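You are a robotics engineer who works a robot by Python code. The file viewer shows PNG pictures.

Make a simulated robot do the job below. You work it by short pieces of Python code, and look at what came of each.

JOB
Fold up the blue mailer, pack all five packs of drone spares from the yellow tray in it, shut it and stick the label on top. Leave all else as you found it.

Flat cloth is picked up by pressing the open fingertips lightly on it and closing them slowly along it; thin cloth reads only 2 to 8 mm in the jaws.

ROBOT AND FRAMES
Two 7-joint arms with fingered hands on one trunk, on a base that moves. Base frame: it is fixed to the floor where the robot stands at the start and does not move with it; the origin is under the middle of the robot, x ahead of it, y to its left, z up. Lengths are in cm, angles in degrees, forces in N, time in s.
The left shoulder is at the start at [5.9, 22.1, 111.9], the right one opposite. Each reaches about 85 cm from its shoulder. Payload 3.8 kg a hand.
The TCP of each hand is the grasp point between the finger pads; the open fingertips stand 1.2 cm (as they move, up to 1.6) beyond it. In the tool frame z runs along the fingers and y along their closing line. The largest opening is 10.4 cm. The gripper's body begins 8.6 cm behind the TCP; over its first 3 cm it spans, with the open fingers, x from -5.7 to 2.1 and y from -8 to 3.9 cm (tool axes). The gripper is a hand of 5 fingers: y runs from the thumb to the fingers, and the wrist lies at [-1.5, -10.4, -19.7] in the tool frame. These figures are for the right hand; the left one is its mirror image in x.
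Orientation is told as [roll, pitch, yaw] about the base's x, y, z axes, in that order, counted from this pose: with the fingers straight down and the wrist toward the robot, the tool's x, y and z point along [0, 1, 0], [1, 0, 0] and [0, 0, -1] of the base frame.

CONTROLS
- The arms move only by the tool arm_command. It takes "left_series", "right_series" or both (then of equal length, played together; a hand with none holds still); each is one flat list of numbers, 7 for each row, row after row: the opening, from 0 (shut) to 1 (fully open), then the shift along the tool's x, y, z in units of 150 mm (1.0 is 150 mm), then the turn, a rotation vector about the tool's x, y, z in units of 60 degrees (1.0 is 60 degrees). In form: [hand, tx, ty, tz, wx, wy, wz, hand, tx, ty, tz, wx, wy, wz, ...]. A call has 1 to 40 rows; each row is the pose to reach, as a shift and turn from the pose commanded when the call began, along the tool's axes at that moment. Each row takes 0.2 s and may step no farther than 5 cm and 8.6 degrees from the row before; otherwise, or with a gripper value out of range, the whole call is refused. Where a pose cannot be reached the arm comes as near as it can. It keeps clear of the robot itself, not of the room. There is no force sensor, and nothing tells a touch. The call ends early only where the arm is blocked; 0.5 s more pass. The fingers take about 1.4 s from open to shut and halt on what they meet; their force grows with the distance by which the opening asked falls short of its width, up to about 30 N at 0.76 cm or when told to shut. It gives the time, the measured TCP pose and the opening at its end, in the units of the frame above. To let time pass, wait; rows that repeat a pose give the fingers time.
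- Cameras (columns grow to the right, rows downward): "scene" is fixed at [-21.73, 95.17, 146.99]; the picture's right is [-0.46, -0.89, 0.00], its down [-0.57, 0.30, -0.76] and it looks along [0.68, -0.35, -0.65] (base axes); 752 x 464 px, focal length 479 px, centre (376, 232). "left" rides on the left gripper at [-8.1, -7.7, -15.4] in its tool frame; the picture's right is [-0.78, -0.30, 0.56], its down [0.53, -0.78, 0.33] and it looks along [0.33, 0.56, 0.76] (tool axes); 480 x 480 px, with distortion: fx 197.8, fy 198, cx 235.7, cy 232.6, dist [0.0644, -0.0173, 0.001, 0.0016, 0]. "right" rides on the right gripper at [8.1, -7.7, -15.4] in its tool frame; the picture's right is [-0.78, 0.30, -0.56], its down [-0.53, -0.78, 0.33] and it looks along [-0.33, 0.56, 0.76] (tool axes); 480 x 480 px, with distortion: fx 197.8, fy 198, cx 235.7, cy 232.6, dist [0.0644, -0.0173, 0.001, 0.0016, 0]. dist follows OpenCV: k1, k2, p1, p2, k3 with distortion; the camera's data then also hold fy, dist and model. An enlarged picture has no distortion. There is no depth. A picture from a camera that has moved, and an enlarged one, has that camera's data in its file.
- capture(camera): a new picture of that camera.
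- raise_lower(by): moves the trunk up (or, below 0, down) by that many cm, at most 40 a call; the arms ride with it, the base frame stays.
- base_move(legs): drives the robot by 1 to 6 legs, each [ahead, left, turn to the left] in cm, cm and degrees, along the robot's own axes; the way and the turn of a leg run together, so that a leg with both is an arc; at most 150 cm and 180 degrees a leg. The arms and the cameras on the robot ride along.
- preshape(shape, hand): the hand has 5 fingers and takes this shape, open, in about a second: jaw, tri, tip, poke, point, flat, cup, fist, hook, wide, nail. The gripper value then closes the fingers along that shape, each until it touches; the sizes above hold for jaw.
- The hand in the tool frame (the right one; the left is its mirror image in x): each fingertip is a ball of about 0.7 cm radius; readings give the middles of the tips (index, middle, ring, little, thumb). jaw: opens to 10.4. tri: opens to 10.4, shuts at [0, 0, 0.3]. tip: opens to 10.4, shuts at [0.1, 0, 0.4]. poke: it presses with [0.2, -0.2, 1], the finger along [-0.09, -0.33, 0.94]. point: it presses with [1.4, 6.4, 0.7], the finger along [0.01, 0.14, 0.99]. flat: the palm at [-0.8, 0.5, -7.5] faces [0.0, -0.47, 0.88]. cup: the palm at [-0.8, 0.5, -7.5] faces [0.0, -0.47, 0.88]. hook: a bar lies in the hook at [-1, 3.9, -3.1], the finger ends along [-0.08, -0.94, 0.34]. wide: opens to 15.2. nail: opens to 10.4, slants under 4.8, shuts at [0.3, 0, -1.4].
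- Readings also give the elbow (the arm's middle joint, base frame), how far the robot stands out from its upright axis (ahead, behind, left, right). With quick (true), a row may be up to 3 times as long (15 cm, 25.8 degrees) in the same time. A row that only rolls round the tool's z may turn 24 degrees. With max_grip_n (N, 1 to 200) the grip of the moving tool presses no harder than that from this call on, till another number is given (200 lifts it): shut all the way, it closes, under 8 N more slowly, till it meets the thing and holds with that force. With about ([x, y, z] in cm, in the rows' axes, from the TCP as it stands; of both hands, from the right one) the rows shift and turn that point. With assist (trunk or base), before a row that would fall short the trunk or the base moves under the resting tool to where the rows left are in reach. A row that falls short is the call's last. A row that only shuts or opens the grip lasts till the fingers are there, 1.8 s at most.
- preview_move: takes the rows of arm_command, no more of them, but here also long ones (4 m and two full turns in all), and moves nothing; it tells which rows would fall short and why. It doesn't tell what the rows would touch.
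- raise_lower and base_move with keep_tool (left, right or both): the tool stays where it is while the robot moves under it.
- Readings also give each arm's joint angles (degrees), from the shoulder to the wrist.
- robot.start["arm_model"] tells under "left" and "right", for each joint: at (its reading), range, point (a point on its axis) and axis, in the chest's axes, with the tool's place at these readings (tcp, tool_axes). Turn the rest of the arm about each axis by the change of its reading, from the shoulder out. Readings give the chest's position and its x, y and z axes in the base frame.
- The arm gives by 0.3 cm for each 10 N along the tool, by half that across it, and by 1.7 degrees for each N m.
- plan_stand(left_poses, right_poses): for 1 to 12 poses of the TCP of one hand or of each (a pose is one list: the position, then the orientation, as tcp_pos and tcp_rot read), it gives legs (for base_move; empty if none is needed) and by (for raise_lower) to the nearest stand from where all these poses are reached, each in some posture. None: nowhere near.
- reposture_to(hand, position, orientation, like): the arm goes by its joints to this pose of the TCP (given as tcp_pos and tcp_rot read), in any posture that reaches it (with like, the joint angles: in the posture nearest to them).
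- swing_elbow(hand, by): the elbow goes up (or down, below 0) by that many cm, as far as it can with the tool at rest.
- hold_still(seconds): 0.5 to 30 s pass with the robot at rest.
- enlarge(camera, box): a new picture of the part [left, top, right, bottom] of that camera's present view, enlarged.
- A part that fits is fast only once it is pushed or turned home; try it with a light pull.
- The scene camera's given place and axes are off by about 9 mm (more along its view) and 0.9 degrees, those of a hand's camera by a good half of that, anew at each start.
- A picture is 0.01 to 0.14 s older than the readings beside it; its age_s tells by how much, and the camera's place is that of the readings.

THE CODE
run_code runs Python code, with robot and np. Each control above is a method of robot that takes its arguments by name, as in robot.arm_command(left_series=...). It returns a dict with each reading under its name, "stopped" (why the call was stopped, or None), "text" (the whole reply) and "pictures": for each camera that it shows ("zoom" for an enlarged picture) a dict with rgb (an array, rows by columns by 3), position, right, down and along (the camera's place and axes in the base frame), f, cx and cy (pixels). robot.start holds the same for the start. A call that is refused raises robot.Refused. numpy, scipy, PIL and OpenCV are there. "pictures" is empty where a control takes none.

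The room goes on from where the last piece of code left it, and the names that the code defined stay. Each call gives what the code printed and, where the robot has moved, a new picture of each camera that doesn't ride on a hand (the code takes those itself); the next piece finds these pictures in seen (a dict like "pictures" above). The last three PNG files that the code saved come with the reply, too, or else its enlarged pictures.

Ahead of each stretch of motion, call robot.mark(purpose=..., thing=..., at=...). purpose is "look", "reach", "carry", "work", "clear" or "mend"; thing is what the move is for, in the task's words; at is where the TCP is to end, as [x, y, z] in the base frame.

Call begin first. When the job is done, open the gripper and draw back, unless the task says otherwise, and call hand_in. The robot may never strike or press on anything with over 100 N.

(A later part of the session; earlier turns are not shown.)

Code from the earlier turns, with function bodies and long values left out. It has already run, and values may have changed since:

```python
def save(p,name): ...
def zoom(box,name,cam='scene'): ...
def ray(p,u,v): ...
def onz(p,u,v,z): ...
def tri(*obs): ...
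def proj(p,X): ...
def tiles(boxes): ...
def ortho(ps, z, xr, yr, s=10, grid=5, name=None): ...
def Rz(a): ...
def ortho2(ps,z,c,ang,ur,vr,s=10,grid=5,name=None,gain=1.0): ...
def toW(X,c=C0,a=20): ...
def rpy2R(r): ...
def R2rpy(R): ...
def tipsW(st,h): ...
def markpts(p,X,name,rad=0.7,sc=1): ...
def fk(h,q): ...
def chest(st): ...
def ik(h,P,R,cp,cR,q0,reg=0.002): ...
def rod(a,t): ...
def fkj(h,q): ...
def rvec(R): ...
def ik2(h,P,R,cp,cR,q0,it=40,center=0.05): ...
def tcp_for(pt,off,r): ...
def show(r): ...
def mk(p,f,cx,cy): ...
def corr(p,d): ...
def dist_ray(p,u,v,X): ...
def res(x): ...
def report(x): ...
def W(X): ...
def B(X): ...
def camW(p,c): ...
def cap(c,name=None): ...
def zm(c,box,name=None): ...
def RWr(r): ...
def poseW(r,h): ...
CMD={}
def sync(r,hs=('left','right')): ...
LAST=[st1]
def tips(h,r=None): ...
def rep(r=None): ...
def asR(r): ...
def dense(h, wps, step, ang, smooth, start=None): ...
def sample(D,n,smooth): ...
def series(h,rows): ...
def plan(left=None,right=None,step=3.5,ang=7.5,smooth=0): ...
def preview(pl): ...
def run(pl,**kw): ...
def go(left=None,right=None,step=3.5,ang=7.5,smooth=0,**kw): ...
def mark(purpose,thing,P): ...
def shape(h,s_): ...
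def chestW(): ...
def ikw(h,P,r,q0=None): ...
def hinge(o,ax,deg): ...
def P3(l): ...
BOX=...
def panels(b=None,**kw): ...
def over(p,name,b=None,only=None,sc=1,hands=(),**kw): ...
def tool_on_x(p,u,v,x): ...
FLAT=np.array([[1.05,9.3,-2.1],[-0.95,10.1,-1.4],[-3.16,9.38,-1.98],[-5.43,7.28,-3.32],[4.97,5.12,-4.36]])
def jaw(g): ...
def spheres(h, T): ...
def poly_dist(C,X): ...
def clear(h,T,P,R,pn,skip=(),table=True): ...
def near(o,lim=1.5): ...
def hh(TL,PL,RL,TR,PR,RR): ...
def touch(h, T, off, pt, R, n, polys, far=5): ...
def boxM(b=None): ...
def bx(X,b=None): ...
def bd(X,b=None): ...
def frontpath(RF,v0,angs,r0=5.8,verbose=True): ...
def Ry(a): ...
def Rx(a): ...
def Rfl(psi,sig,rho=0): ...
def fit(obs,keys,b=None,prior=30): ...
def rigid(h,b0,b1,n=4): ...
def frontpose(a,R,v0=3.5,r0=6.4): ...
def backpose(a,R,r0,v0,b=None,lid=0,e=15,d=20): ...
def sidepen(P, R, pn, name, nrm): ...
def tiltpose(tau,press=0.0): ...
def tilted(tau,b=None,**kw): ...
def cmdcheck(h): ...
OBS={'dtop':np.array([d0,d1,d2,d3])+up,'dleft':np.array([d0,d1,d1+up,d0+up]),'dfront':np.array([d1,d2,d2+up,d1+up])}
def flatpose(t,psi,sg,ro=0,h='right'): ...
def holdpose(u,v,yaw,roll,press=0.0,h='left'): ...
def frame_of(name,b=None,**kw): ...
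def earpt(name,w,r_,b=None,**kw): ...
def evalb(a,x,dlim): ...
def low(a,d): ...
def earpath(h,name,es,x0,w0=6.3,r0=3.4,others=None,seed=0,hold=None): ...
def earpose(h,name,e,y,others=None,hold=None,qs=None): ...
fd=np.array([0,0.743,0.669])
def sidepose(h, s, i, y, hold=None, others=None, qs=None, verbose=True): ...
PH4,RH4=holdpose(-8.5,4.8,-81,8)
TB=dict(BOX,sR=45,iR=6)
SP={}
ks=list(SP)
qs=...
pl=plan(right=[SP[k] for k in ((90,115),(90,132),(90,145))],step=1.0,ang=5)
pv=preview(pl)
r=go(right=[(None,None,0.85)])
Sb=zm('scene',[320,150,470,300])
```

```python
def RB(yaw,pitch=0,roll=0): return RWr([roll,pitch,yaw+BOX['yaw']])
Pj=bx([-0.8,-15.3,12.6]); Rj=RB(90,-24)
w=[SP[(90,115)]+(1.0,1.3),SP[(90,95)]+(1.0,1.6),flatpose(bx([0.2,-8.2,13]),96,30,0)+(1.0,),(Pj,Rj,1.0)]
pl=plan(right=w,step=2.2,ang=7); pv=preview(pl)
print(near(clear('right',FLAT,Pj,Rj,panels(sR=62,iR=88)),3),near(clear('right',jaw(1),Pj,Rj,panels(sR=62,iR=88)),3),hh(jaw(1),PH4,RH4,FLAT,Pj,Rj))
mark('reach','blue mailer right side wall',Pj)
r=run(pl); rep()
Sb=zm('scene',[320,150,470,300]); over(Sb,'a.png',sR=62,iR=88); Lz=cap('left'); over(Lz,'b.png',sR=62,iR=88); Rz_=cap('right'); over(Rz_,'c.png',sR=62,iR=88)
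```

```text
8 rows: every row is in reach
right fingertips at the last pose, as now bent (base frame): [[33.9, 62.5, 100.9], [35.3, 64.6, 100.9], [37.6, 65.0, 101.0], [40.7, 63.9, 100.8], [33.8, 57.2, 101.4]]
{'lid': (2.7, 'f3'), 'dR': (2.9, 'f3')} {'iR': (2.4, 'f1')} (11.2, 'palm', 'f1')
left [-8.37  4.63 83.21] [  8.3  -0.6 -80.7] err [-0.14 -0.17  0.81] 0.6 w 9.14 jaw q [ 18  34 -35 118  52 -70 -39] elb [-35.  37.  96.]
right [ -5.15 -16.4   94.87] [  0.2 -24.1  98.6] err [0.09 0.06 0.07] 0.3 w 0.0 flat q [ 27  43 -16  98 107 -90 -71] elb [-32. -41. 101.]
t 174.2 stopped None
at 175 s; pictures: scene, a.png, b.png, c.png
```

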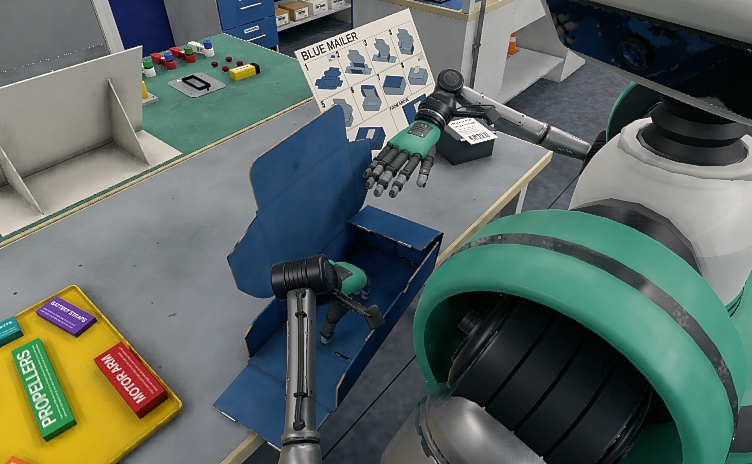

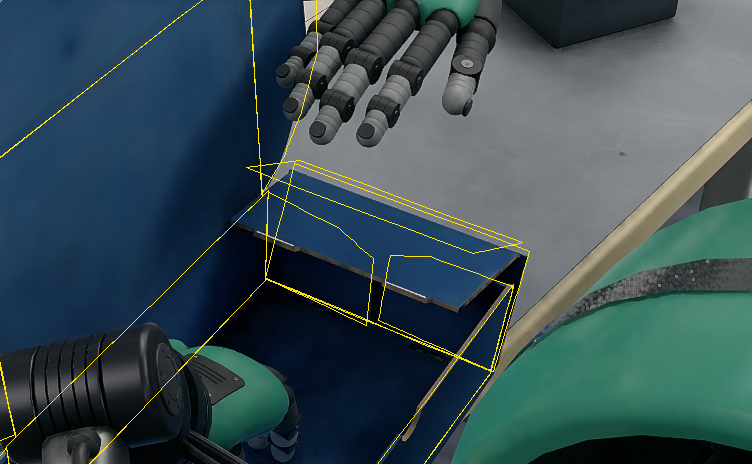

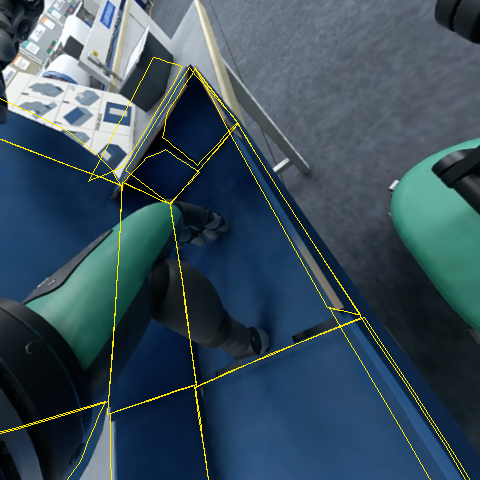

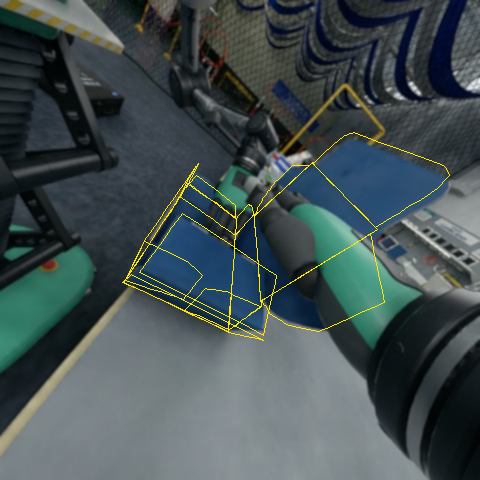

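```python
BOX.update(fit([(Sb,'iR',2,230,218),(Sb,'iR',1,459,308),(Sb,'sR',1,524,253),(Sb,'sR',2,292,170),(Sb,'front',1,511,286)],['sR','iR','front'],dict(BOX,sR=68,iR=112)))
r=shape('right','jaw'); print(r['right_fingertips'],r['right_grip_width'])
def pinchpose(h,s,i,zt,rf,u=-0.8,extra=0.0,hold=None,qs=None):
    # thumb on the outer wall at height zt, fingers on the inner flap at rf from the top fold
    S='R' if h=='right' else 'L'; sg=1 if S=='R' else -1
    sr,ir=np.radians(s),np.radians(180-s-i); es=np.array([-np.cos(sr),np.sin(sr)]); ns=np.array([-np.sin(sr),-np.cos(sr)])
    th=es*zt+ns*(0.83+0.15-extra); mb=np.radians(180-s-i/2); T=es*8+0.6*np.array([np.cos(mb),np.sin(mb)])
    fi=T+rf*np.array([np.cos(ir),np.sin(ir)])+(0.7+0.15-extra)*np.array([-np.sin(ir),np.cos(ir)])
    d=fi-th; L=np.linalg.norm(d); g=np.clip((L-1.5)/10.35,0,1); pit=-np.degrees(np.arctan2(d[1],d[0]))-np.degrees(0.15/L)
    R=RB(90*sg,pit); mid=(th+fi)/2; P=bx([u,sg*(mid[0]-12.7),mid[1]])-R@[0,0,0.3]
    pn=panels(**{'s'+S:s,'i'+S:i}); q,e_,_,mg=ikw(h,P,R,qs)
    hd=(hh(jaw(1),*hold,jaw(g),P,R) if h=='right' else hh(jaw(g),P,R,jaw(1),*hold)) if hold else None
    print(s,i,th.round(1),fi.round(1),'g %.2f pitch %.0f'%(g,pit),near(clear(h,jaw(g),P,R,dict(pn,**OBS)),0.9),round(e_,1),round(mg),hd)
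    return P,R,g
JP=[pinchpose('right',*a,hold=(PH4,RH4)) for a in ((62,100,5.6,7.2),(76,103,5.4,6.9),(89,104,5.0,6.4),(90,125,4.2,6.2),(90,145,3.4,6.1),(90,162,2.7,6.0),(90,178,2.2,6.0))]
```

```text
{'sR': 66.97, 'iR': 106.62, 'front': 84.58} res [0.1  0.19 0.11 0.35 0.12]
[[0.56, 6.03, 0.23], [-1.09, 6.13, 0.42], [-2.84, 6.33, -0.07], [-4.36, 5.97, -2.15], [1.02, -5.17, 0.46]] 9.98
62 100 [-3.5  4.5] [ 3.1 10.7] g 0.72 pitch -44 {'sR': (0.1, 'th'), 'iR': (0.0, 'f1')} 0.0 25 (9.6, 'f1', 'f1')
76 103 [-2.3  5. ] [5.3 9.2] g 0.69 pitch -30 {'sR': (0.1, 'th'), 'iR': (0.0, 'f1')} 0.0 33 (6.9, 'f1', 'f1')
89 104 [-1.1  5. ] [6.8 7.8] g 0.66 pitch -21 {'eBR': (0.8, 'th'), 'sR': (0.1, 'th'), 'iR': (0.0, 'f1')} 0.0 37 (5.0, 'f1', 'f1')
90 125 [-1.   4.2] [6.1 5.4] g 0.55 pitch -11 {'eFR': (0.8, 'th'), 'eBR': (0.7, 'th'), 'sR': (0.1, 'th'), 'iR': (0.0, 'f1')} 0.0 39 (5.1, 'f1', 'f1')
90 145 [-1.   3.4] [4.8 3.7] g 0.41 pitch -4 {'eFR': (0.7, 'th'), 'eBR': (0.6, 'th'), 'sR': (-0.2, 'th'), 'iR': (0.0, 'f1')} 0.0 40 (5.1, 'f1', 'f1')
90 162 [-1.   2.7] [3.3 2.7] g 0.26 pitch -1 {'eFR': (0.7, 'th'), 'eBR': (0.7, 'th'), 'sR': (-0.0, 'th'), 'iR': (0.0, 'f1')} 0.0 40 (5.8, 'f1', 'f1')
90 178 [-1.   2.2] [1.7 2. ] g 0.11 pitch 0 {'eFR': (0.2, 'f0'), 'eBR': (0.6, 'f1'), 'sR': (0.1, 'th'), 'iR': (0.0, 'f1')} 0.0 39 (6.9, 'f1', 'f1')
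at 178 s; pictures: scene
```

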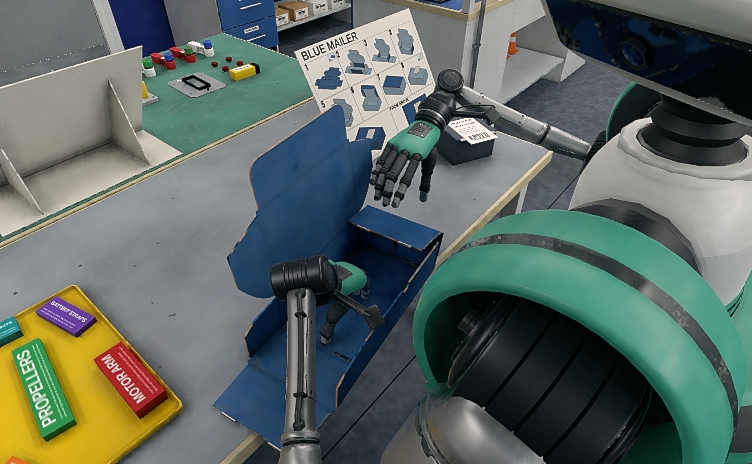

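```python
A0=pinchpose('right',67,104,5.8,7.2,extra=-0.9,hold=(PH4,RH4))
wp=[(A0[0]+[0,0,2.2],A0[1],0.92,2.0),A0+(1.2,)]+JP[1:]
pl=plan(right=wp,step=0.6,ang=4.5); pv=preview(pl)
mark('work','fold the blue mailer right side wall',JP[-1][0])
r=run(pl,max_grip_n=25); rep(); print(r['right_fingertips']); print((tips('right')-boxM()[1])@boxM()[0])
Sb=zm('scene',[320,150,470,300]); over(Sb,'a.png',sR=90,iR=178); Lz2=zm('left',[100,40,280,220],'c.png')
```

```text
67 104 [-4.   4.6] [ 4.  10.7] g 0.83 pitch -38 {} 0.0 28 (8.8, 'f1', 'f1')
19 rows: every row is in reach
right fingertips at the last pose, as now bent (base frame): [[33.9, 63.6, 84.3], [35.2, 64.5, 84.2], [36.6, 65.5, 84.6], [38.2, 66.0, 86.4], [40.5, 53.8, 84.5]]
left [-8.32  4.81 83.28] [  8.4  -0.6 -80.7] err [-0.08  0.02  0.88] 0.7 w 9.1 jaw q [ 18  34 -36 118  52 -70 -38] elb [-35.  37.  96.]
right [ -5.67 -13.26  84.92] [-0.1 -0.3 98.3] err [-0.   0.3  0.3] 0.5 w 3.59 jaw q [ 30  41 -34 103  81 -83 -63] elb [-31. -40. 101.]
t 184.0 stopped None
[[0.57, 2.6, 0.41], [-1.14, 2.66, 0.43], [-2.81, 2.69, -0.01], [-4.29, 2.2, -1.24], [-0.08, -1.62, 0.06]]
[[ -1.32  -9.46   2.32]
 [  0.39  -9.41   2.31]
 [  2.06  -9.38   2.75]
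 [  3.53  -9.88   3.98]
 [ -0.68 -13.69   2.65]]
at 184 s; pictures: scene, a.png, c.png
```

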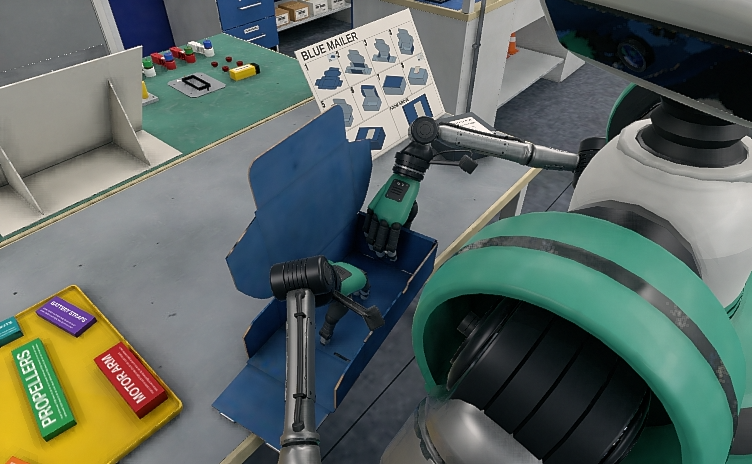

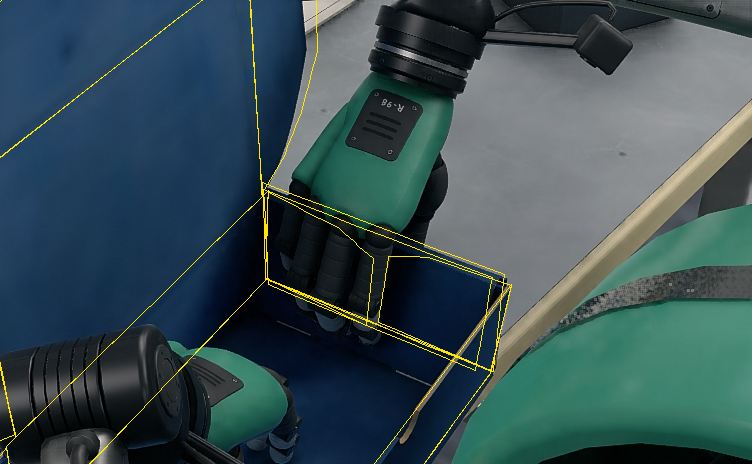

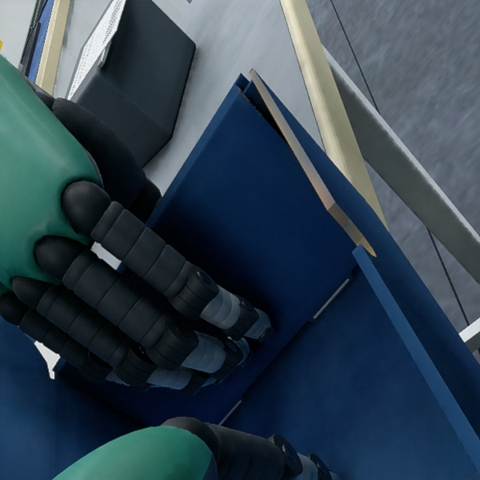

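```python
r=run({'right':[(CMD['right'][0],CMD['right'][1],0.0)]*3},max_grip_n=30); rep(); print(r['right_fingertips']); print((tips('right')-boxM()[1])@boxM()[0])
Sb=zm('scene',[340,215,450,295],'a.png'); Lz2=zm('left',[130,80,260,210],'c.png'); Rz_=cap('right','b.png')
```

```text
left [-8.24  4.68 83.24] [  8.4  -0.7 -80.8] err [-0.01 -0.11  0.84] 0.7 w 9.06 jaw q [ 18  34 -35 118  52 -70 -39] elb [-35.  37.  96.]
right [ -5.67 -13.8   84.68] [-0.1  0.3 98.5] err [-0.   -0.25  0.06] 0.2 w 1.85 jaw q [ 30  41 -34 103  81 -84 -63] elb [-31. -40. 100.]
t 187.4 stopped None
[[0.59, 1.36, 0.22], [-1.13, 1.46, 0.28], [-2.76, 1.7, -0.05], [-4.32, 1.6, -1.17], [0.01, -0.49, -0.12]]
[[ -1.43 -11.25   2.25]
 [  0.29 -11.14   2.19]
 [  1.92 -10.9    2.53]
 [  3.48 -10.99   3.65]
 [ -0.85 -13.09   2.6 ]]
at 188 s; pictures: scene, a.png, c.png, b.png
```

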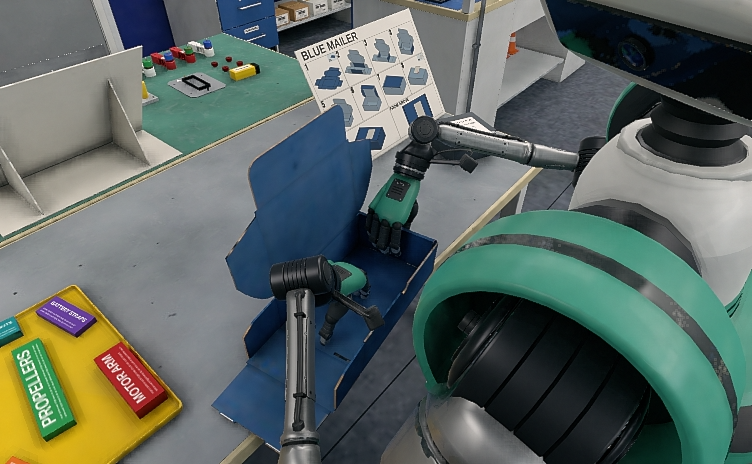

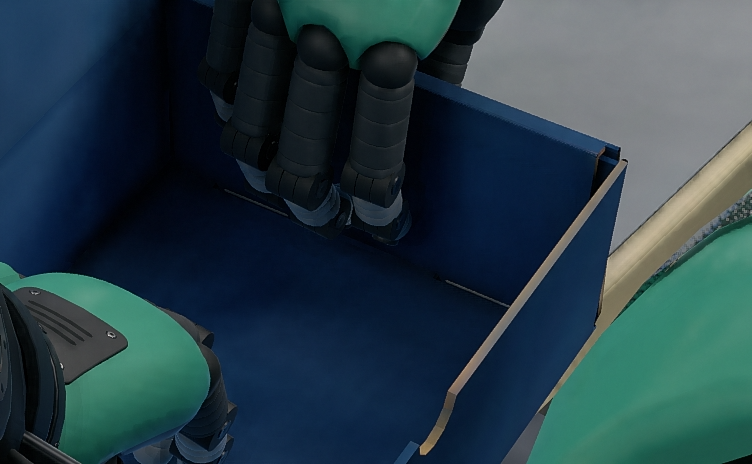

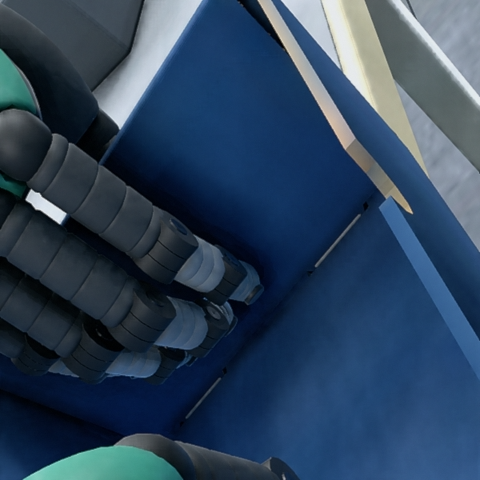

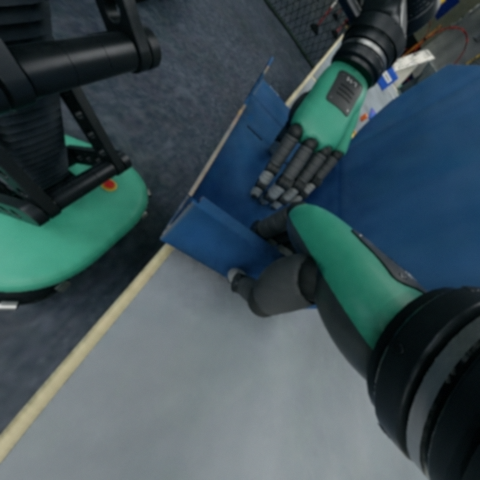

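```python
P,R,_=CMD['right']
mark('clear','blue mailer right side wall',P+[0,0,9.5])
r=go(right=[(P,R,0.45),(P+[0,0,3],R,0.7),(P+bd([0,1.0,9.0]),R,0.95)],step=2.5); rep()
Sb=zm('scene',[340,205,450,295],'a.png'); Lz2=zm('left',[130,60,280,210],'c.png'); Lz=cap('left'); over(Lz,'b.png',sR=90,iR=180)
```

```text
left [-8.27  4.74 83.25] [  8.4  -0.7 -80.8] err [-0.03 -0.05  0.85] 0.7 w 8.99 jaw q [ 18  34 -35 118  52 -70 -39] elb [-35.  37.  96.]
right [ -5.86 -12.3   93.7 ] [-0.3  0.3 98.4] err [-0.05  0.27  0.08] 0.3 w 9.45 jaw q [ 38  41 -31 109  85 -92 -53] elb [-28. -40. 103.]
t 191.1 stopped None
at 192 s; pictures: scene, a.png, c.png, b.png
```

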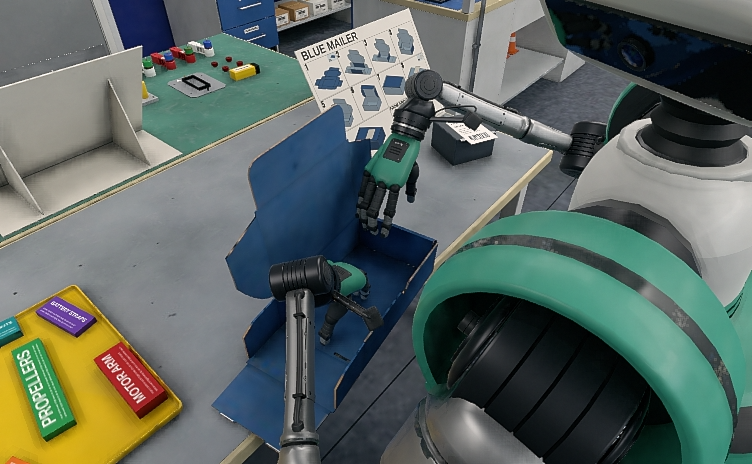

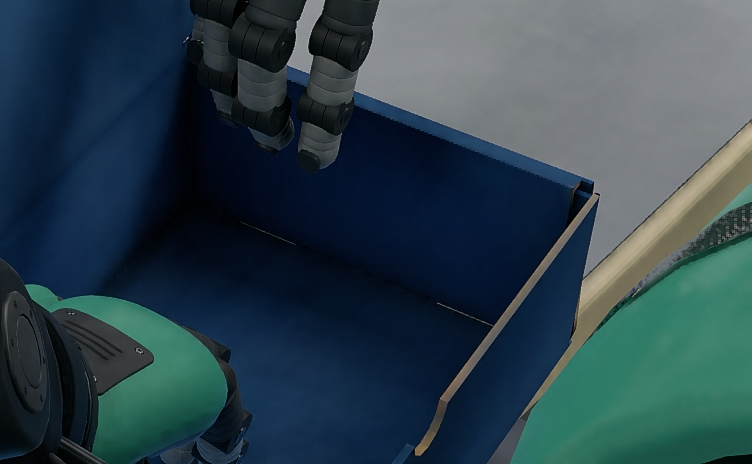

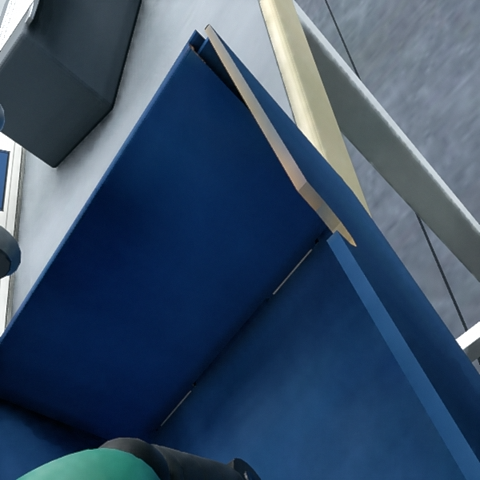

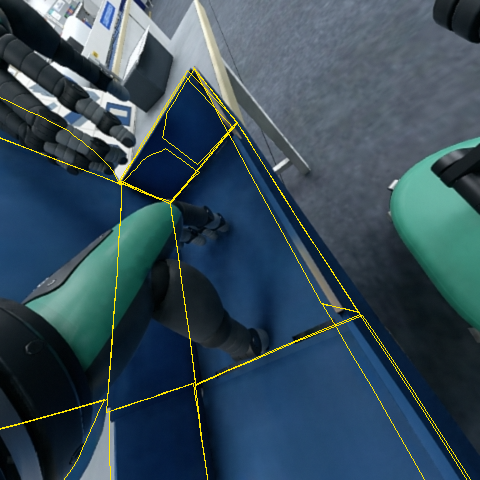

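```python
BOX.update(sR=90,iR=180,eFR=90,eBR=90,front=82,back=91,lid=-6)
def holdB(h,u,v,lean=4):
    P,R=holdpose(0,0,-87 if h=='left' else 87,lean,h=h); return bx([P[0]+u,P[1]+v,P[2]-82.2]),boxM()[0]@R
PHr,RHr=holdB('right',-0.3,-4.2,5); print(PHr,near(clear('right',jaw(1),PHr,RHr,panels(),skip=('base',),table=False),2))
Pl=bx([3,29,10.5]); Rl=Rfl(-95+BOX['yaw'],42,12)
P,R,_=CMD['left']
pl=plan(left=[(P+[0,0,1.5],R,None,1.2),(P+bd([0,4,8]),R),(bx([0,20,12]),Rfl(-90+BOX['yaw'],42,5)),(Pl,Rl)],right=[(CMD['right'][0]+bd([0.3,2,0.8]),None,1.0,1.0),(PHr+[0,0,10.3],RHr,1.0,1.6),(PHr+[0,0,1.2],RHr,1.0,3.0),(PHr+[0,0,0.1],RHr,1.0,0.8),(PHr+[0,0,-0.9],RHr,1.0,0.5)],step=2.6)
for (a,b,g),(c_,d_,g2) in zip(pl['left'],pl['right']): print(hh(jaw(1),a,b,jaw(1),c_,d_),near(clear('left',jaw(1),a,b,panels(),skip=('base',),table=False),1),near(clear('right',jaw(1),c_,d_,panels(),skip=('base',),table=False),1))
print(near(clear('left',FLAT,Pl,Rl,panels()),3)); preview(pl)
```

```text
[-6.1  -5.33 83.29] {'eFR': (1.5, 'th'), 'eBR': (1.6, 'th'), 'sR': (1.6, 'th'), 'iR': (1.0, 'th')}
(5.6, 'f1', 'f1') {'sL': (0.4, 'th')} {}
(4.8, 'f1', 'f1') {} {}
(3.6, 'f1', 'f0') {} {}
(3.1, 'f1', 'f0') {} {}
(3.7, 'f1', 'f1') {} {}
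(5.1, 'f1', 'f1') {} {}
(7.6, 'f1', 'f1') {} {}
(10.4, 'f1', 'f1') {} {}
(13.3, 'f1', 'f1') {} {}
(15.7, 'f1', 'f1') {} {}
(18.1, 'f2', 'f1') {} {}
(20.4, 'f2', 'f1') {} {}
{'dL': (2.7, 'f3')}
12 rows: every row is in reach
left fingertips at the last pose, as now bent (base frame): [[20.5, 90.4, 92.5], [22.1, 91.0, 92.6], [23.6, 91.4, 93.2], [24.7, 92.0, 95.5], [17.3, 101.5, 92.9]]
right fingertips at the last pose, as now bent (base frame): [[30.8, 70.7, 81.9], [32.1, 71.8, 82.1], [33.5, 72.6, 82.6], [34.8, 73.2, 84.6], [36.5, 61.3, 82.2]]
at 194 s; pictures: scene
```

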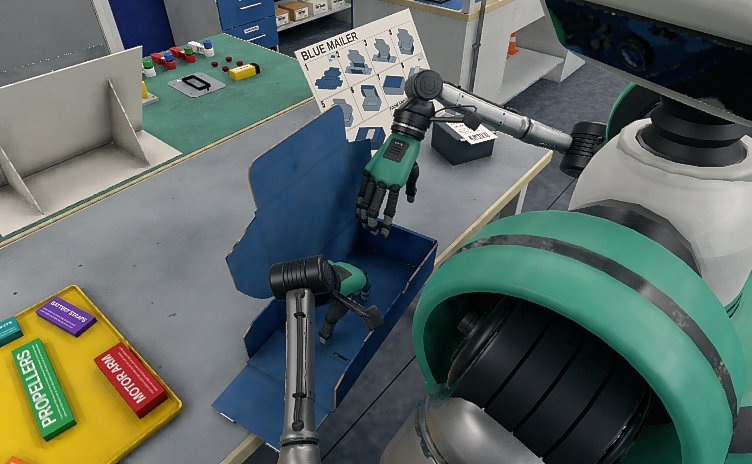

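```python
mark('reach','blue mailer base and left ears',Pl)
r=run(pl); rep(); print((tips('right')-boxM()[1])@boxM()[0])
r=shape('left','flat'); print(r['left_fingertips'])
Sa=zm('scene',[200,90,480,450]); over(Sa,'a.png'); Rz_=cap('right'); over(Rz_,'b.png'); Lz=cap('left'); over(Lz,'c.png')
```

```text
left [-8.15 27.8  92.86] [  9.1   1.  -94.5] err [-0.18 -0.11  0.16] 0.4 w 10.06 jaw q [  6  57   3 115  93 -88 -73] elb [-40.  47. 105.]
right [-5.9  -5.29 83.11] [-5.4 -1.4 95.4] err [0.2  0.05 0.72] 1.4 w 10.03 jaw q [ 30  34 -41 106  70 -74 -55] elb [-30. -37.  98.]
t 196.7 stopped None
[[ -0.04   1.75   0.68]
 [  1.61   1.48   0.84]
 [  3.2    1.6    1.32]
 [  4.59   1.27   3.4 ]
 [ -0.12 -10.17   0.68]]
[[-1.06, 9.31, -1.99], [1.12, 10.46, -1.77], [3.14, 9.31, -1.95], [5.39, 7.27, -3.32], [-4.97, 5.16, -4.46]]
at 198 s; pictures: scene, a.png, b.png, c.png
```

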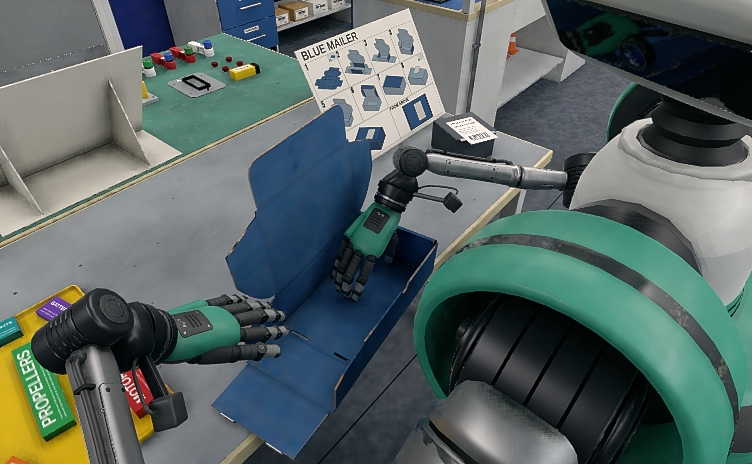

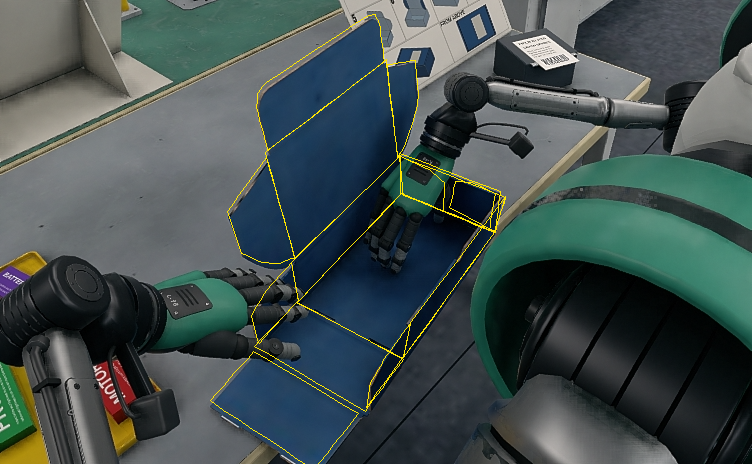

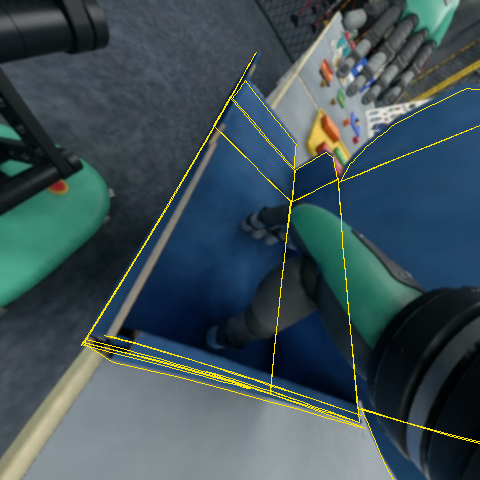

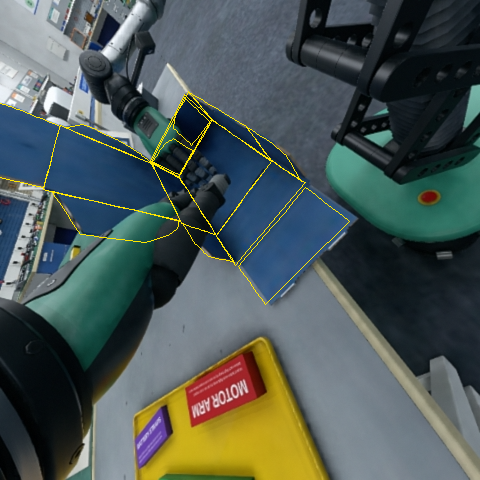

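```python
Lz2=zm('left',[170,140,380,330],'b.png'); Sa=zm('scene',[205,230,440,464],'a.png')
```

```text
at 200 s; pictures: b.png, a.png
```

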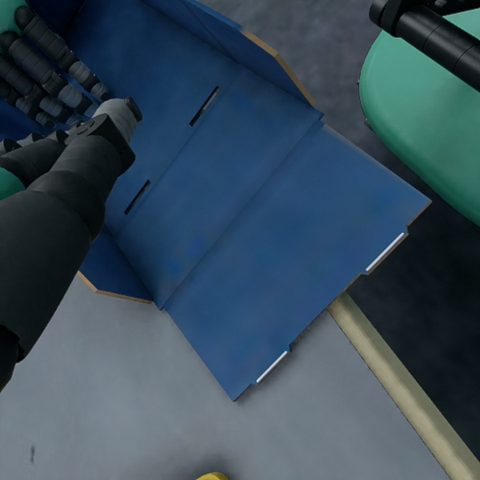

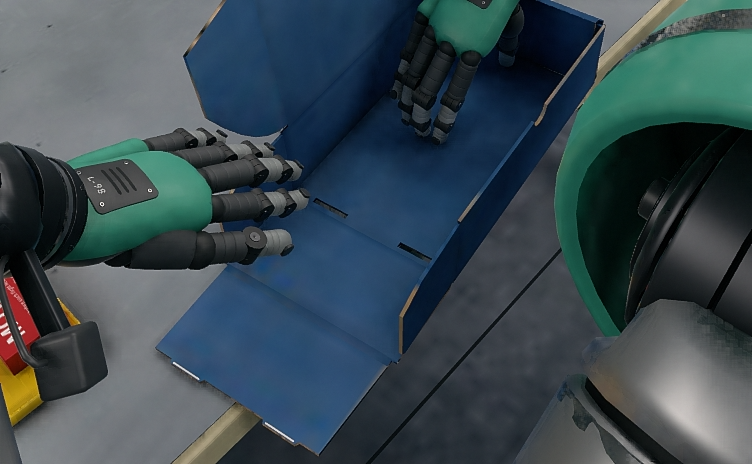

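```python
BOX.update(fit([(Sa,'iL',2,156,347),(Sa,'iL',1,319,453),(Sa,'front',2,461,221),(Sa,'eFL',3,417,286),(Sa,'eFL',2,400,317),(Sa,'dL',4,184,56),(Sa,'front',1,604,25),(Lz2,'iL',2,234,401),(Lz2,'iL',1,432,202),(Lz2,'eFL',2,276,52),(Lz2,'eBL',2,97,290),(Lz2,'sL',2,161,308),(Lz2,'sL',1,324,113)],['u','v','yaw','front','back','lid','eFL','eBL']))
yb=BOX['yaw']; HR=(PHr,RHr)
def rel(y): return (y[0]-yb,)+tuple(y[1:])
EBL={e:earpose('left','eBL',e,rel(y),hold=HR) for e,y in {-8:(98,42,-15,4.6,2.9),20:(99,43,-12,4.4,3),42:(98,44,-8,4.5,3),64:(93,46,-3,4.9,3.1),86:(82,48,0,5.8,3.1),105:(71,50,0,6.0,3.1),118:(64,51,0,6.0,3.1),124:(62,52,0,6.0,3.1)}.items()}
EFL={e:earpose('left','eFL',e,rel(y),hold=HR,others=dict(eBL=88),qs=np.array([-10,55,-10,130,70,-50,-20.])) for e,y in {-10:(72,38,15,4.3,3.2),15:(70,40,14,4.6,3.2),40:(68,43,10,5.3,3.1),64:(73,46,4,5.8,3.1),86:(87,48,0,5.5,3.1),105:(102,50,0,5.0,3.1),120:(111,51,5,4.9,3.1)}.items()}
```

```text
{'u': -7.31, 'v': -0.9, 'yaw': 8.68, 'front': 88.11, 'back': 96.57, 'lid': -15.17, 'eFL': -1.8, 'eBL': -3.17} res [0.2  0.15 0.17 0.5  0.12 0.   0.16 0.02 0.09 0.24 0.01 0.21 0.17]
-8 [ 1.26 17.28 85.46] f0 w 7.5 z 5.5 {} 0.0 36 (15.6, 'f1', 'f3')
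20 [-1.81 17.43 85.21] f0 w 6.3 z 3.4 {} 0.0 37 (15.3, 'f1', 'f3')
42 [-4.05 16.48 84.94] f0 w 6.6 z 3.3 {} 0.0 39 (14.2, 'f1', 'f2')
64 [-5.81 14.86 84.81] f1 w 4.9 z 2.6 {} 0.0 36 (12.7, 'f1', 'f1')
86 [-7.2  12.96 84.62] f1 w 5.8 z 2.4 {} 0.0 23 (10.9, 'f1', 'f1')
105 [-7.16 10.96 84.59] f1 w 6.0 z 2.4 {} 0.0 15 (8.9, 'f1', 'f1')
118 [-6.63  9.7  84.63] f1 w 6.0 z 2.4 {} 0.0 12 (7.4, 'f0', 'f1')
124 [-6.3   9.16 84.66] f1 w 6.0 z 2.5 {} 0.0 12 (6.7, 'f0', 'f1')
-10 [-21.42  13.4   85.29] f2 w 5.7 z 3.2 {} 0.8 1 (17.9, 'f1', 'f0')
15 [-18.85  14.98  85.38] f2 w 6.7 z 3.3 {} 0.0 2 (17.3, 'f1', 'f0')
40 [-15.51  15.22  85.39] f2 w 7.7 z 3.5 {} 0.0 3 (15.7, 'f1', 'f0')
64 [-13.13  14.14  85.46] f1 w 5.8 z 3.3 {} 0.0 8 (13.7, 'f1', 'f0')
86 [-12.26  12.16  85.48] f1 w 5.5 z 3.3 {'eBL': (1.0, 'f2')} 0.0 16 (11.6, 'f1', 'f0')
105 [-12.4   10.42  85.46] f1 w 5.0 z 3.3 {'eBL': (0.0, 'f3')} 0.0 23 (9.6, 'f2', 'f1')
120 [-12.61   9.14  85.45] f1 w 4.9 z 3.3 {'eBL': (-0.3, 'f3')} 0.0 27 (8.3, 'f2', 'f1')
at 200 s; pictures: none, as the robot has not moved
```

```python
BOX.update(back=92,lid=-8,eFL=0,eBL=0)
EBL={e:earpose('left','eBL',e,rel(y),hold=HR) for e,y in {-10:(100,42,-15,4.4,3.0),20:(100,43,-12,4.4,3),42:(99,44,-8,4.5,3),64:(94,46,-3,4.9,3.1),86:(84,48,0,5.8,3.1),105:(73,50,0,6.0,3.1),118:(67,51,0,6.0,3.1),124:(65,52,0,6.0,3.1)}.items()}
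q_=np.array([-10,55,-10,130,70,-50,-20.])
EFL={e:earpose('left','eFL',e,rel(y),hold=HR,others=dict(eBL=88),qs=q_) for e,y in {-10:(84,30,18,2.8,3.2),15:(82,32,16,3.6,3.2),40:(80,36,12,4.4,3.1),64:(82,42,5,5.4,3.1),86:(92,48,0,5.5,3.1),105:(103,50,0,5.0,3.1),120:(111,51,5,4.9,3.1)}.items()}
SL={}; qs=q_
for k,y in {(0,0):(52,15,8,-6.2,6.0),(15,2):(56,15,4,-6.0,6.6),(30,4):(66,16,-2,-5.4,7.6),(45,6):(78,19,-6,-4.2,9.2),(60,8):(84,23,-4,-2.3,10.6),(75,10):(88,26,0,-0.5,12),(90,15):(90,28,0,0.3,13.5),(90,45):(90,30,0,0.3,14),(90,70):(90,34,0,0.3,14.2),(90,95):(90,42,0,0.3,14.3),(90,115):(90,52,0,0.0,14.6),(90,132):(90,62,0,0.0,14.8),(90,142):(90,70,0,0.0,14.9)}.items():
    SL[k]=sidepose('left',k[0],k[1],y,hold=HR,qs=qs,others=dict(eFL=88,eBL=88)); qs=ikw('left',*SL[k],qs)[0]
```

```text
-10 [ 1.91 17.02 85.33] f0 w 7.8 z 6.0 {} 0.0 35 (15.5, 'f1', 'f3')
20 [-1.57 17.47 85.21] f0 w 6.3 z 3.4 {} 0.0 36 (15.4, 'f1', 'f3')
42 [-3.83 16.51 85.13] f0 w 6.6 z 3.5 {} 0.0 38 (14.3, 'f1', 'f2')
64 [-5.59 14.89 85.16] f1 w 4.9 z 3.0 {} 0.0 37 (12.7, 'f1', 'f1')
86 [-6.99 12.99 85.1 ] f1 w 5.8 z 2.9 {} 0.0 25 (10.9, 'f1', 'f1')
105 [-6.95 10.99 85.09] f1 w 6.0 z 2.9 {} 0.0 16 (8.9, 'f1', 'f1')
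118 [-6.42  9.73 85.1 ] f1 w 6.0 z 2.9 {} 0.0 14 (7.4, 'f0', 'f1')
124 [-6.08  9.19 85.11] f1 w 6.0 z 2.9 {} 0.0 13 (6.8, 'f0', 'f1')
-10 [-23.37  11.15  85.21] f3 w 8.0 z 4.7 {} 0.0 8 (17.7, 'f2', 'f0')
15 [-19.32  14.02  85.36] f2 w 5.5 z 3.1 {} 0.0 13 (16.9, 'f1', 'f0')
40 [-16.33  14.66  85.36] f2 w 6.7 z 3.3 {} 0.0 13 (15.6, 'f1', 'f0')
64 [-13.46  13.91  85.45] f1 w 5.4 z 3.2 {} 0.0 14 (13.6, 'f1', 'f0')
86 [-12.26  12.16  85.48] f1 w 5.5 z 3.3 {'eBL': (1.0, 'f2')} 0.0 19 (11.6, 'f1', 'f0')
105 [-12.4   10.42  85.46] f1 w 5.0 z 3.3 {'eBL': (-0.1, 'f3')} 0.0 24 (9.5, 'f2', 'f1')
120 [-12.61   9.14  85.45] f1 w 4.9 z 3.3 {'eBL': (-0.5, 'f3')} 0.0 27 (8.3, 'f2', 'f1')
0 0 [-16.26  16.65  79.45] f3 [-8.  27.1 -1. ] {} 0.0 19 (17.4, 'f1', 'f0')
15 2 [-16.17  17.4   82.6 ] f0 [-8.6 19.8  1.1] {} 0.0 22 (17.7, 'f1', 'f0')
30 4 [-15.62  17.77  85.26] f0 [-7.7 19.8  3.3] {} 0.0 24 (17.9, 'f1', 'f0')
45 6 [-14.44  17.96  88.3 ] f1 [-4.2 19.7  6.1] {} 0.0 26 (17.7, 'f1', 'f1')
60 8 [-12.36  16.95  91.24] f1 [-2.3 18.4  9. ] {} 0.0 26 (16.3, 'f1', 'f1')
75 10 [-10.21  14.76  93.84] f1 [-0.5 15.9 11.6] {} 0.0 25 (14.4, 'f1', 'f1')
90 15 [-8.84 11.08 95.72] f1 [ 0.3 12.1 13.5] {} 0.0 24 (11.9, 'f1', 'f1')
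90 45 [-8.4   8.22 95.1 ] f1 [ 0.3  9.2 12.9] {} 0.0 22 (9.1, 'f1', 'f1')
90 70 [-8.12  6.41 93.31] f1 [ 0.3  7.4 11.1] {} 0.0 21 (6.6, 'f1', 'f1')
90 95 [-8.    5.58 90.86] f1 [0.3 6.5 8.7] {} 0.0 21 (4.6, 'f1', 'f1')
90 115 [-8.28  5.47 88.67] f1 [-0.   6.4  6.5] {} 0.0 20 (3.8, 'f1', 'f1')
90 132 [-8.37  6.06 86.85] f1 [-0.   7.   4.7] {} 0.0 21 (4.3, 'f1', 'f1')
90 142 [-8.47  6.68 85.89] f1 [-0.   7.7  3.7] {} 0.0 22 (5.0, 'f1', 'f1')
at 200 s; pictures: none, as the robot has not moved
```

```python
def fpB(t,psi,sg,ro=0,h='left'):
    return flatpose(bx(t),psi+(-1 if h=='left' else 1)*BOX['yaw'],sg,ro,h)
ap=[fpB([7.5,24.5,8.5],98,42,-13),fpB([13,22,4.6],100,42,-15)]
pl=plan(left=[x+(None,2.6) for x in ap]+[EBL[-10]+(None,2.0)]+[EBL[e] for e in (20,42,64,86,105,118,124)],step=1.3,ang=5.5,smooth=1)
print([min(v[0] for v in clear('left',FLAT,P,R,panels()).values()) for P,R,g in pl['left'][:9]]); pv=preview(pl)
if 'every row' in pv['text']:
    mark('work','fold the blue mailer left back ear',EBL[124][0])
    r=run(pl); rep()
    Sb=zm('scene',[230,240,430,420]); over(Sb,'a.png',eBL=124)
    P,R=EBL[124]
    r=go(left=[(P-R@fd*3.0+bd([-0.9,0.9,-1.2]),R,None,1.3),fpB([-3,19,9.5],72,42,8)],step=2.2)
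    Sb=zm('scene',[230,240,430,420]); over(Sb,'b.png',eBL=88); Rz_=cap('right'); over(Rz_,'c.png',eBL=88)
```

```text
[2.7, 4.3, 3.7, 3.2, 3.0, 3.3, 2.7, 1.9, 1.3]
26 rows: every row is in reach
left fingertips at the last pose, as now bent (base frame): [[26.5, 78.3, 86.0], [28.7, 79.5, 85.6], [29.3, 81.8, 86.3], [28.9, 84.7, 87.9], [22.2, 77.7, 89.3]]
left [-12.33  17.28  85.51] [  0.5  10.2 -56.3] err [0.2  0.13 0.03] 0.5 w 9.61 flat q [  4  47 -16 131  53 -80 -16] elb [-41.  43. 100.]
right [-5.81 -5.07 83.27] [-5.5 -1.2 95.4] err [0.29 0.26 0.88] 1.2 w 9.18 jaw q [ 30  34 -41 106  70 -74 -55] elb [-30. -37.  99.]
t 209.0 stopped None
at 212 s; pictures: scene, a.png, b.png, c.png
```

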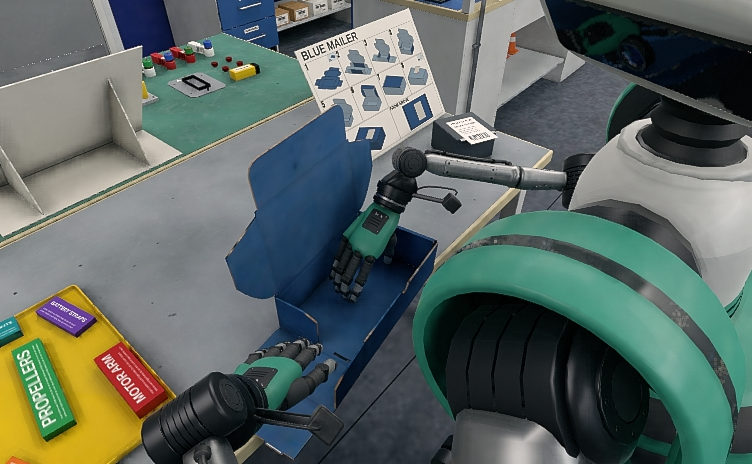

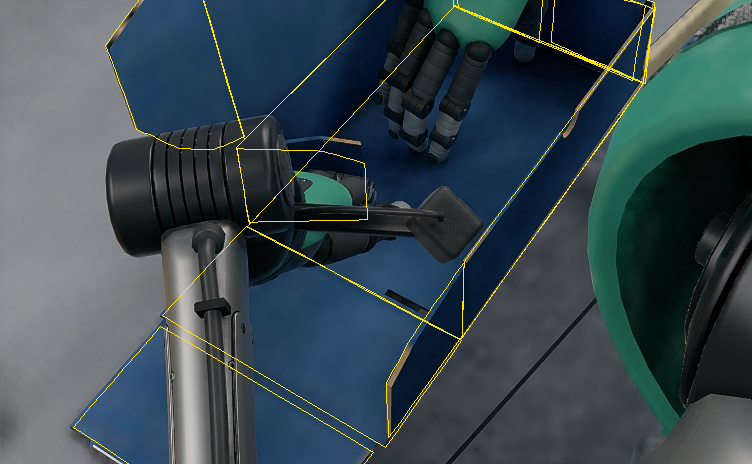

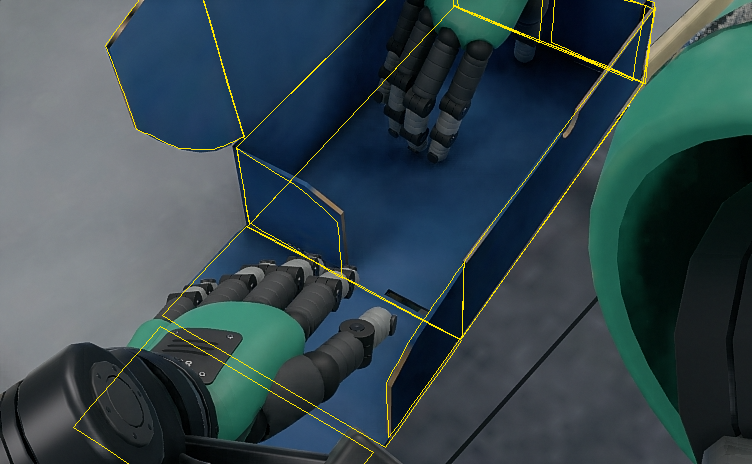

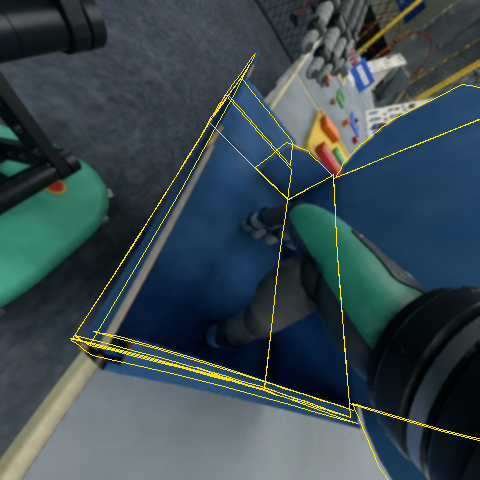

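```python
BOX.update(eBL=95)
EFL={e:earpose('left','eFL',e,rel(y),hold=HR,qs=q_) for e,y in {-8:(79,32,22,3.7,3.2),15:(79,33,18,3.9,3.2),40:(79,37,12,4.5,3.1),64:(82,42,5,5.4,3.1),86:(92,48,0,5.5,3.1),104:(102,50,0,5.0,3.1),116:(108,51,4,4.9,3.1)}.items()}
ap=[fpB([-7.5,24.5,8.5],78,36,14),fpB([-12.5,22,4.5],79,32,20)]
pl=plan(left=[x+(None,2.6) for x in ap]+[EFL[-8]+(None,2.0)]+[EFL[e] for e in (15,40,64,86,104,116)],step=1.3,ang=5.5,smooth=1)
print([min(v[0] for v in clear('left',FLAT,P,R,panels()).values()) for P,R,g in pl['left'][:9]]); pv=preview(pl)
if 'every row' in pv['text']:
    mark('work','fold the blue mailer left front ear',EFL[116][0])
    r=run(pl); rep()
    Sb=zm('scene',[230,240,430,420]); over(Sb,'a.png',eFL=116)
    P,R=EFL[116]
    r=go(left=[(P-R@fd*3.0+bd([0.3,1.1,-1.0]),R,None,1.3),fpB([-3,20,9],95,42,0)],step=2.2); rep()
    Sb=zm('scene',[230,240,430,420]); over(Sb,'b.png',eFL=88); Rz_=cap('right'); over(Rz_,'c.png',eFL=88)
```

```text
-8 [-22.86  12.44  85.23] f3 w 7.9 z 3.0 {} 0.0 5 (18.4, 'f1', 'f0')
15 [-19.15  14.31  85.36] f2 w 5.9 z 3.1 {} 0.0 10 (17.0, 'f1', 'f0')
40 [-16.25  14.73  85.36] f2 w 6.8 z 3.3 {} 0.0 12 (15.6, 'f1', 'f0')
64 [-13.46  13.91  85.45] f1 w 5.4 z 3.2 {} 0.0 14 (13.6, 'f1', 'f0')
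86 [-12.26  12.16  85.48] f1 w 5.5 z 3.3 {} 0.0 19 (11.6, 'f1', 'f0')
104 [-12.4   10.51  85.46] f1 w 5.0 z 3.3 {'eBL': (0.7, 'f2')} 0.0 23 (9.6, 'f2', 'f1')
116 [-12.55   9.48  85.45] f1 w 4.9 z 3.3 {'eBL': (-0.4, 'f3')} 0.0 25 (8.6, 'f2', 'f1')
[3.6, 3.6, 3.4, 2.8, 2.8, 2.7, 2.1, 2.1, 1.0]
25 rows: every row is in reach
left fingertips at the last pose, as now bent (base frame): [[20.0, 77.2, 86.8], [22.4, 77.0, 86.0], [24.2, 78.3, 86.5], [25.9, 80.9, 88.0], [16.4, 79.9, 89.8]]
left [-12.37  19.77  85.81] [ -2.4   9.4 -96.4] err [0.01 0.05 0.1 ] 0.4 w 9.61 flat q [ 13  45 -17 119  73 -94 -58] elb [-38.  42. 100.]
right [-5.78 -5.13 83.28] [-5.5 -1.1 95.5] err [0.32 0.2  0.89] 1.1 w 9.14 jaw q [ 30  34 -41 106  70 -74 -55] elb [-30. -37.  98.]
t 219.8 stopped None
left [-14.79  28.39  89.96] [  0.5   0.  -86.2] err [ 0.1  -0.05  0.16] 0.5 w 9.61 flat q [-12  50  17 122  89 -92 -66] elb [-46.  45. 102.]
right [-5.8  -5.06 83.27] [-5.6 -1.  95.5] err [0.3  0.28 0.88] 1.1 w 9.1 jaw q [ 30  34 -41 106  70 -74 -55] elb [-30. -37.  98.]
t 221.8 stopped None
at 222 s; pictures: scene, a.png, b.png, c.png
```

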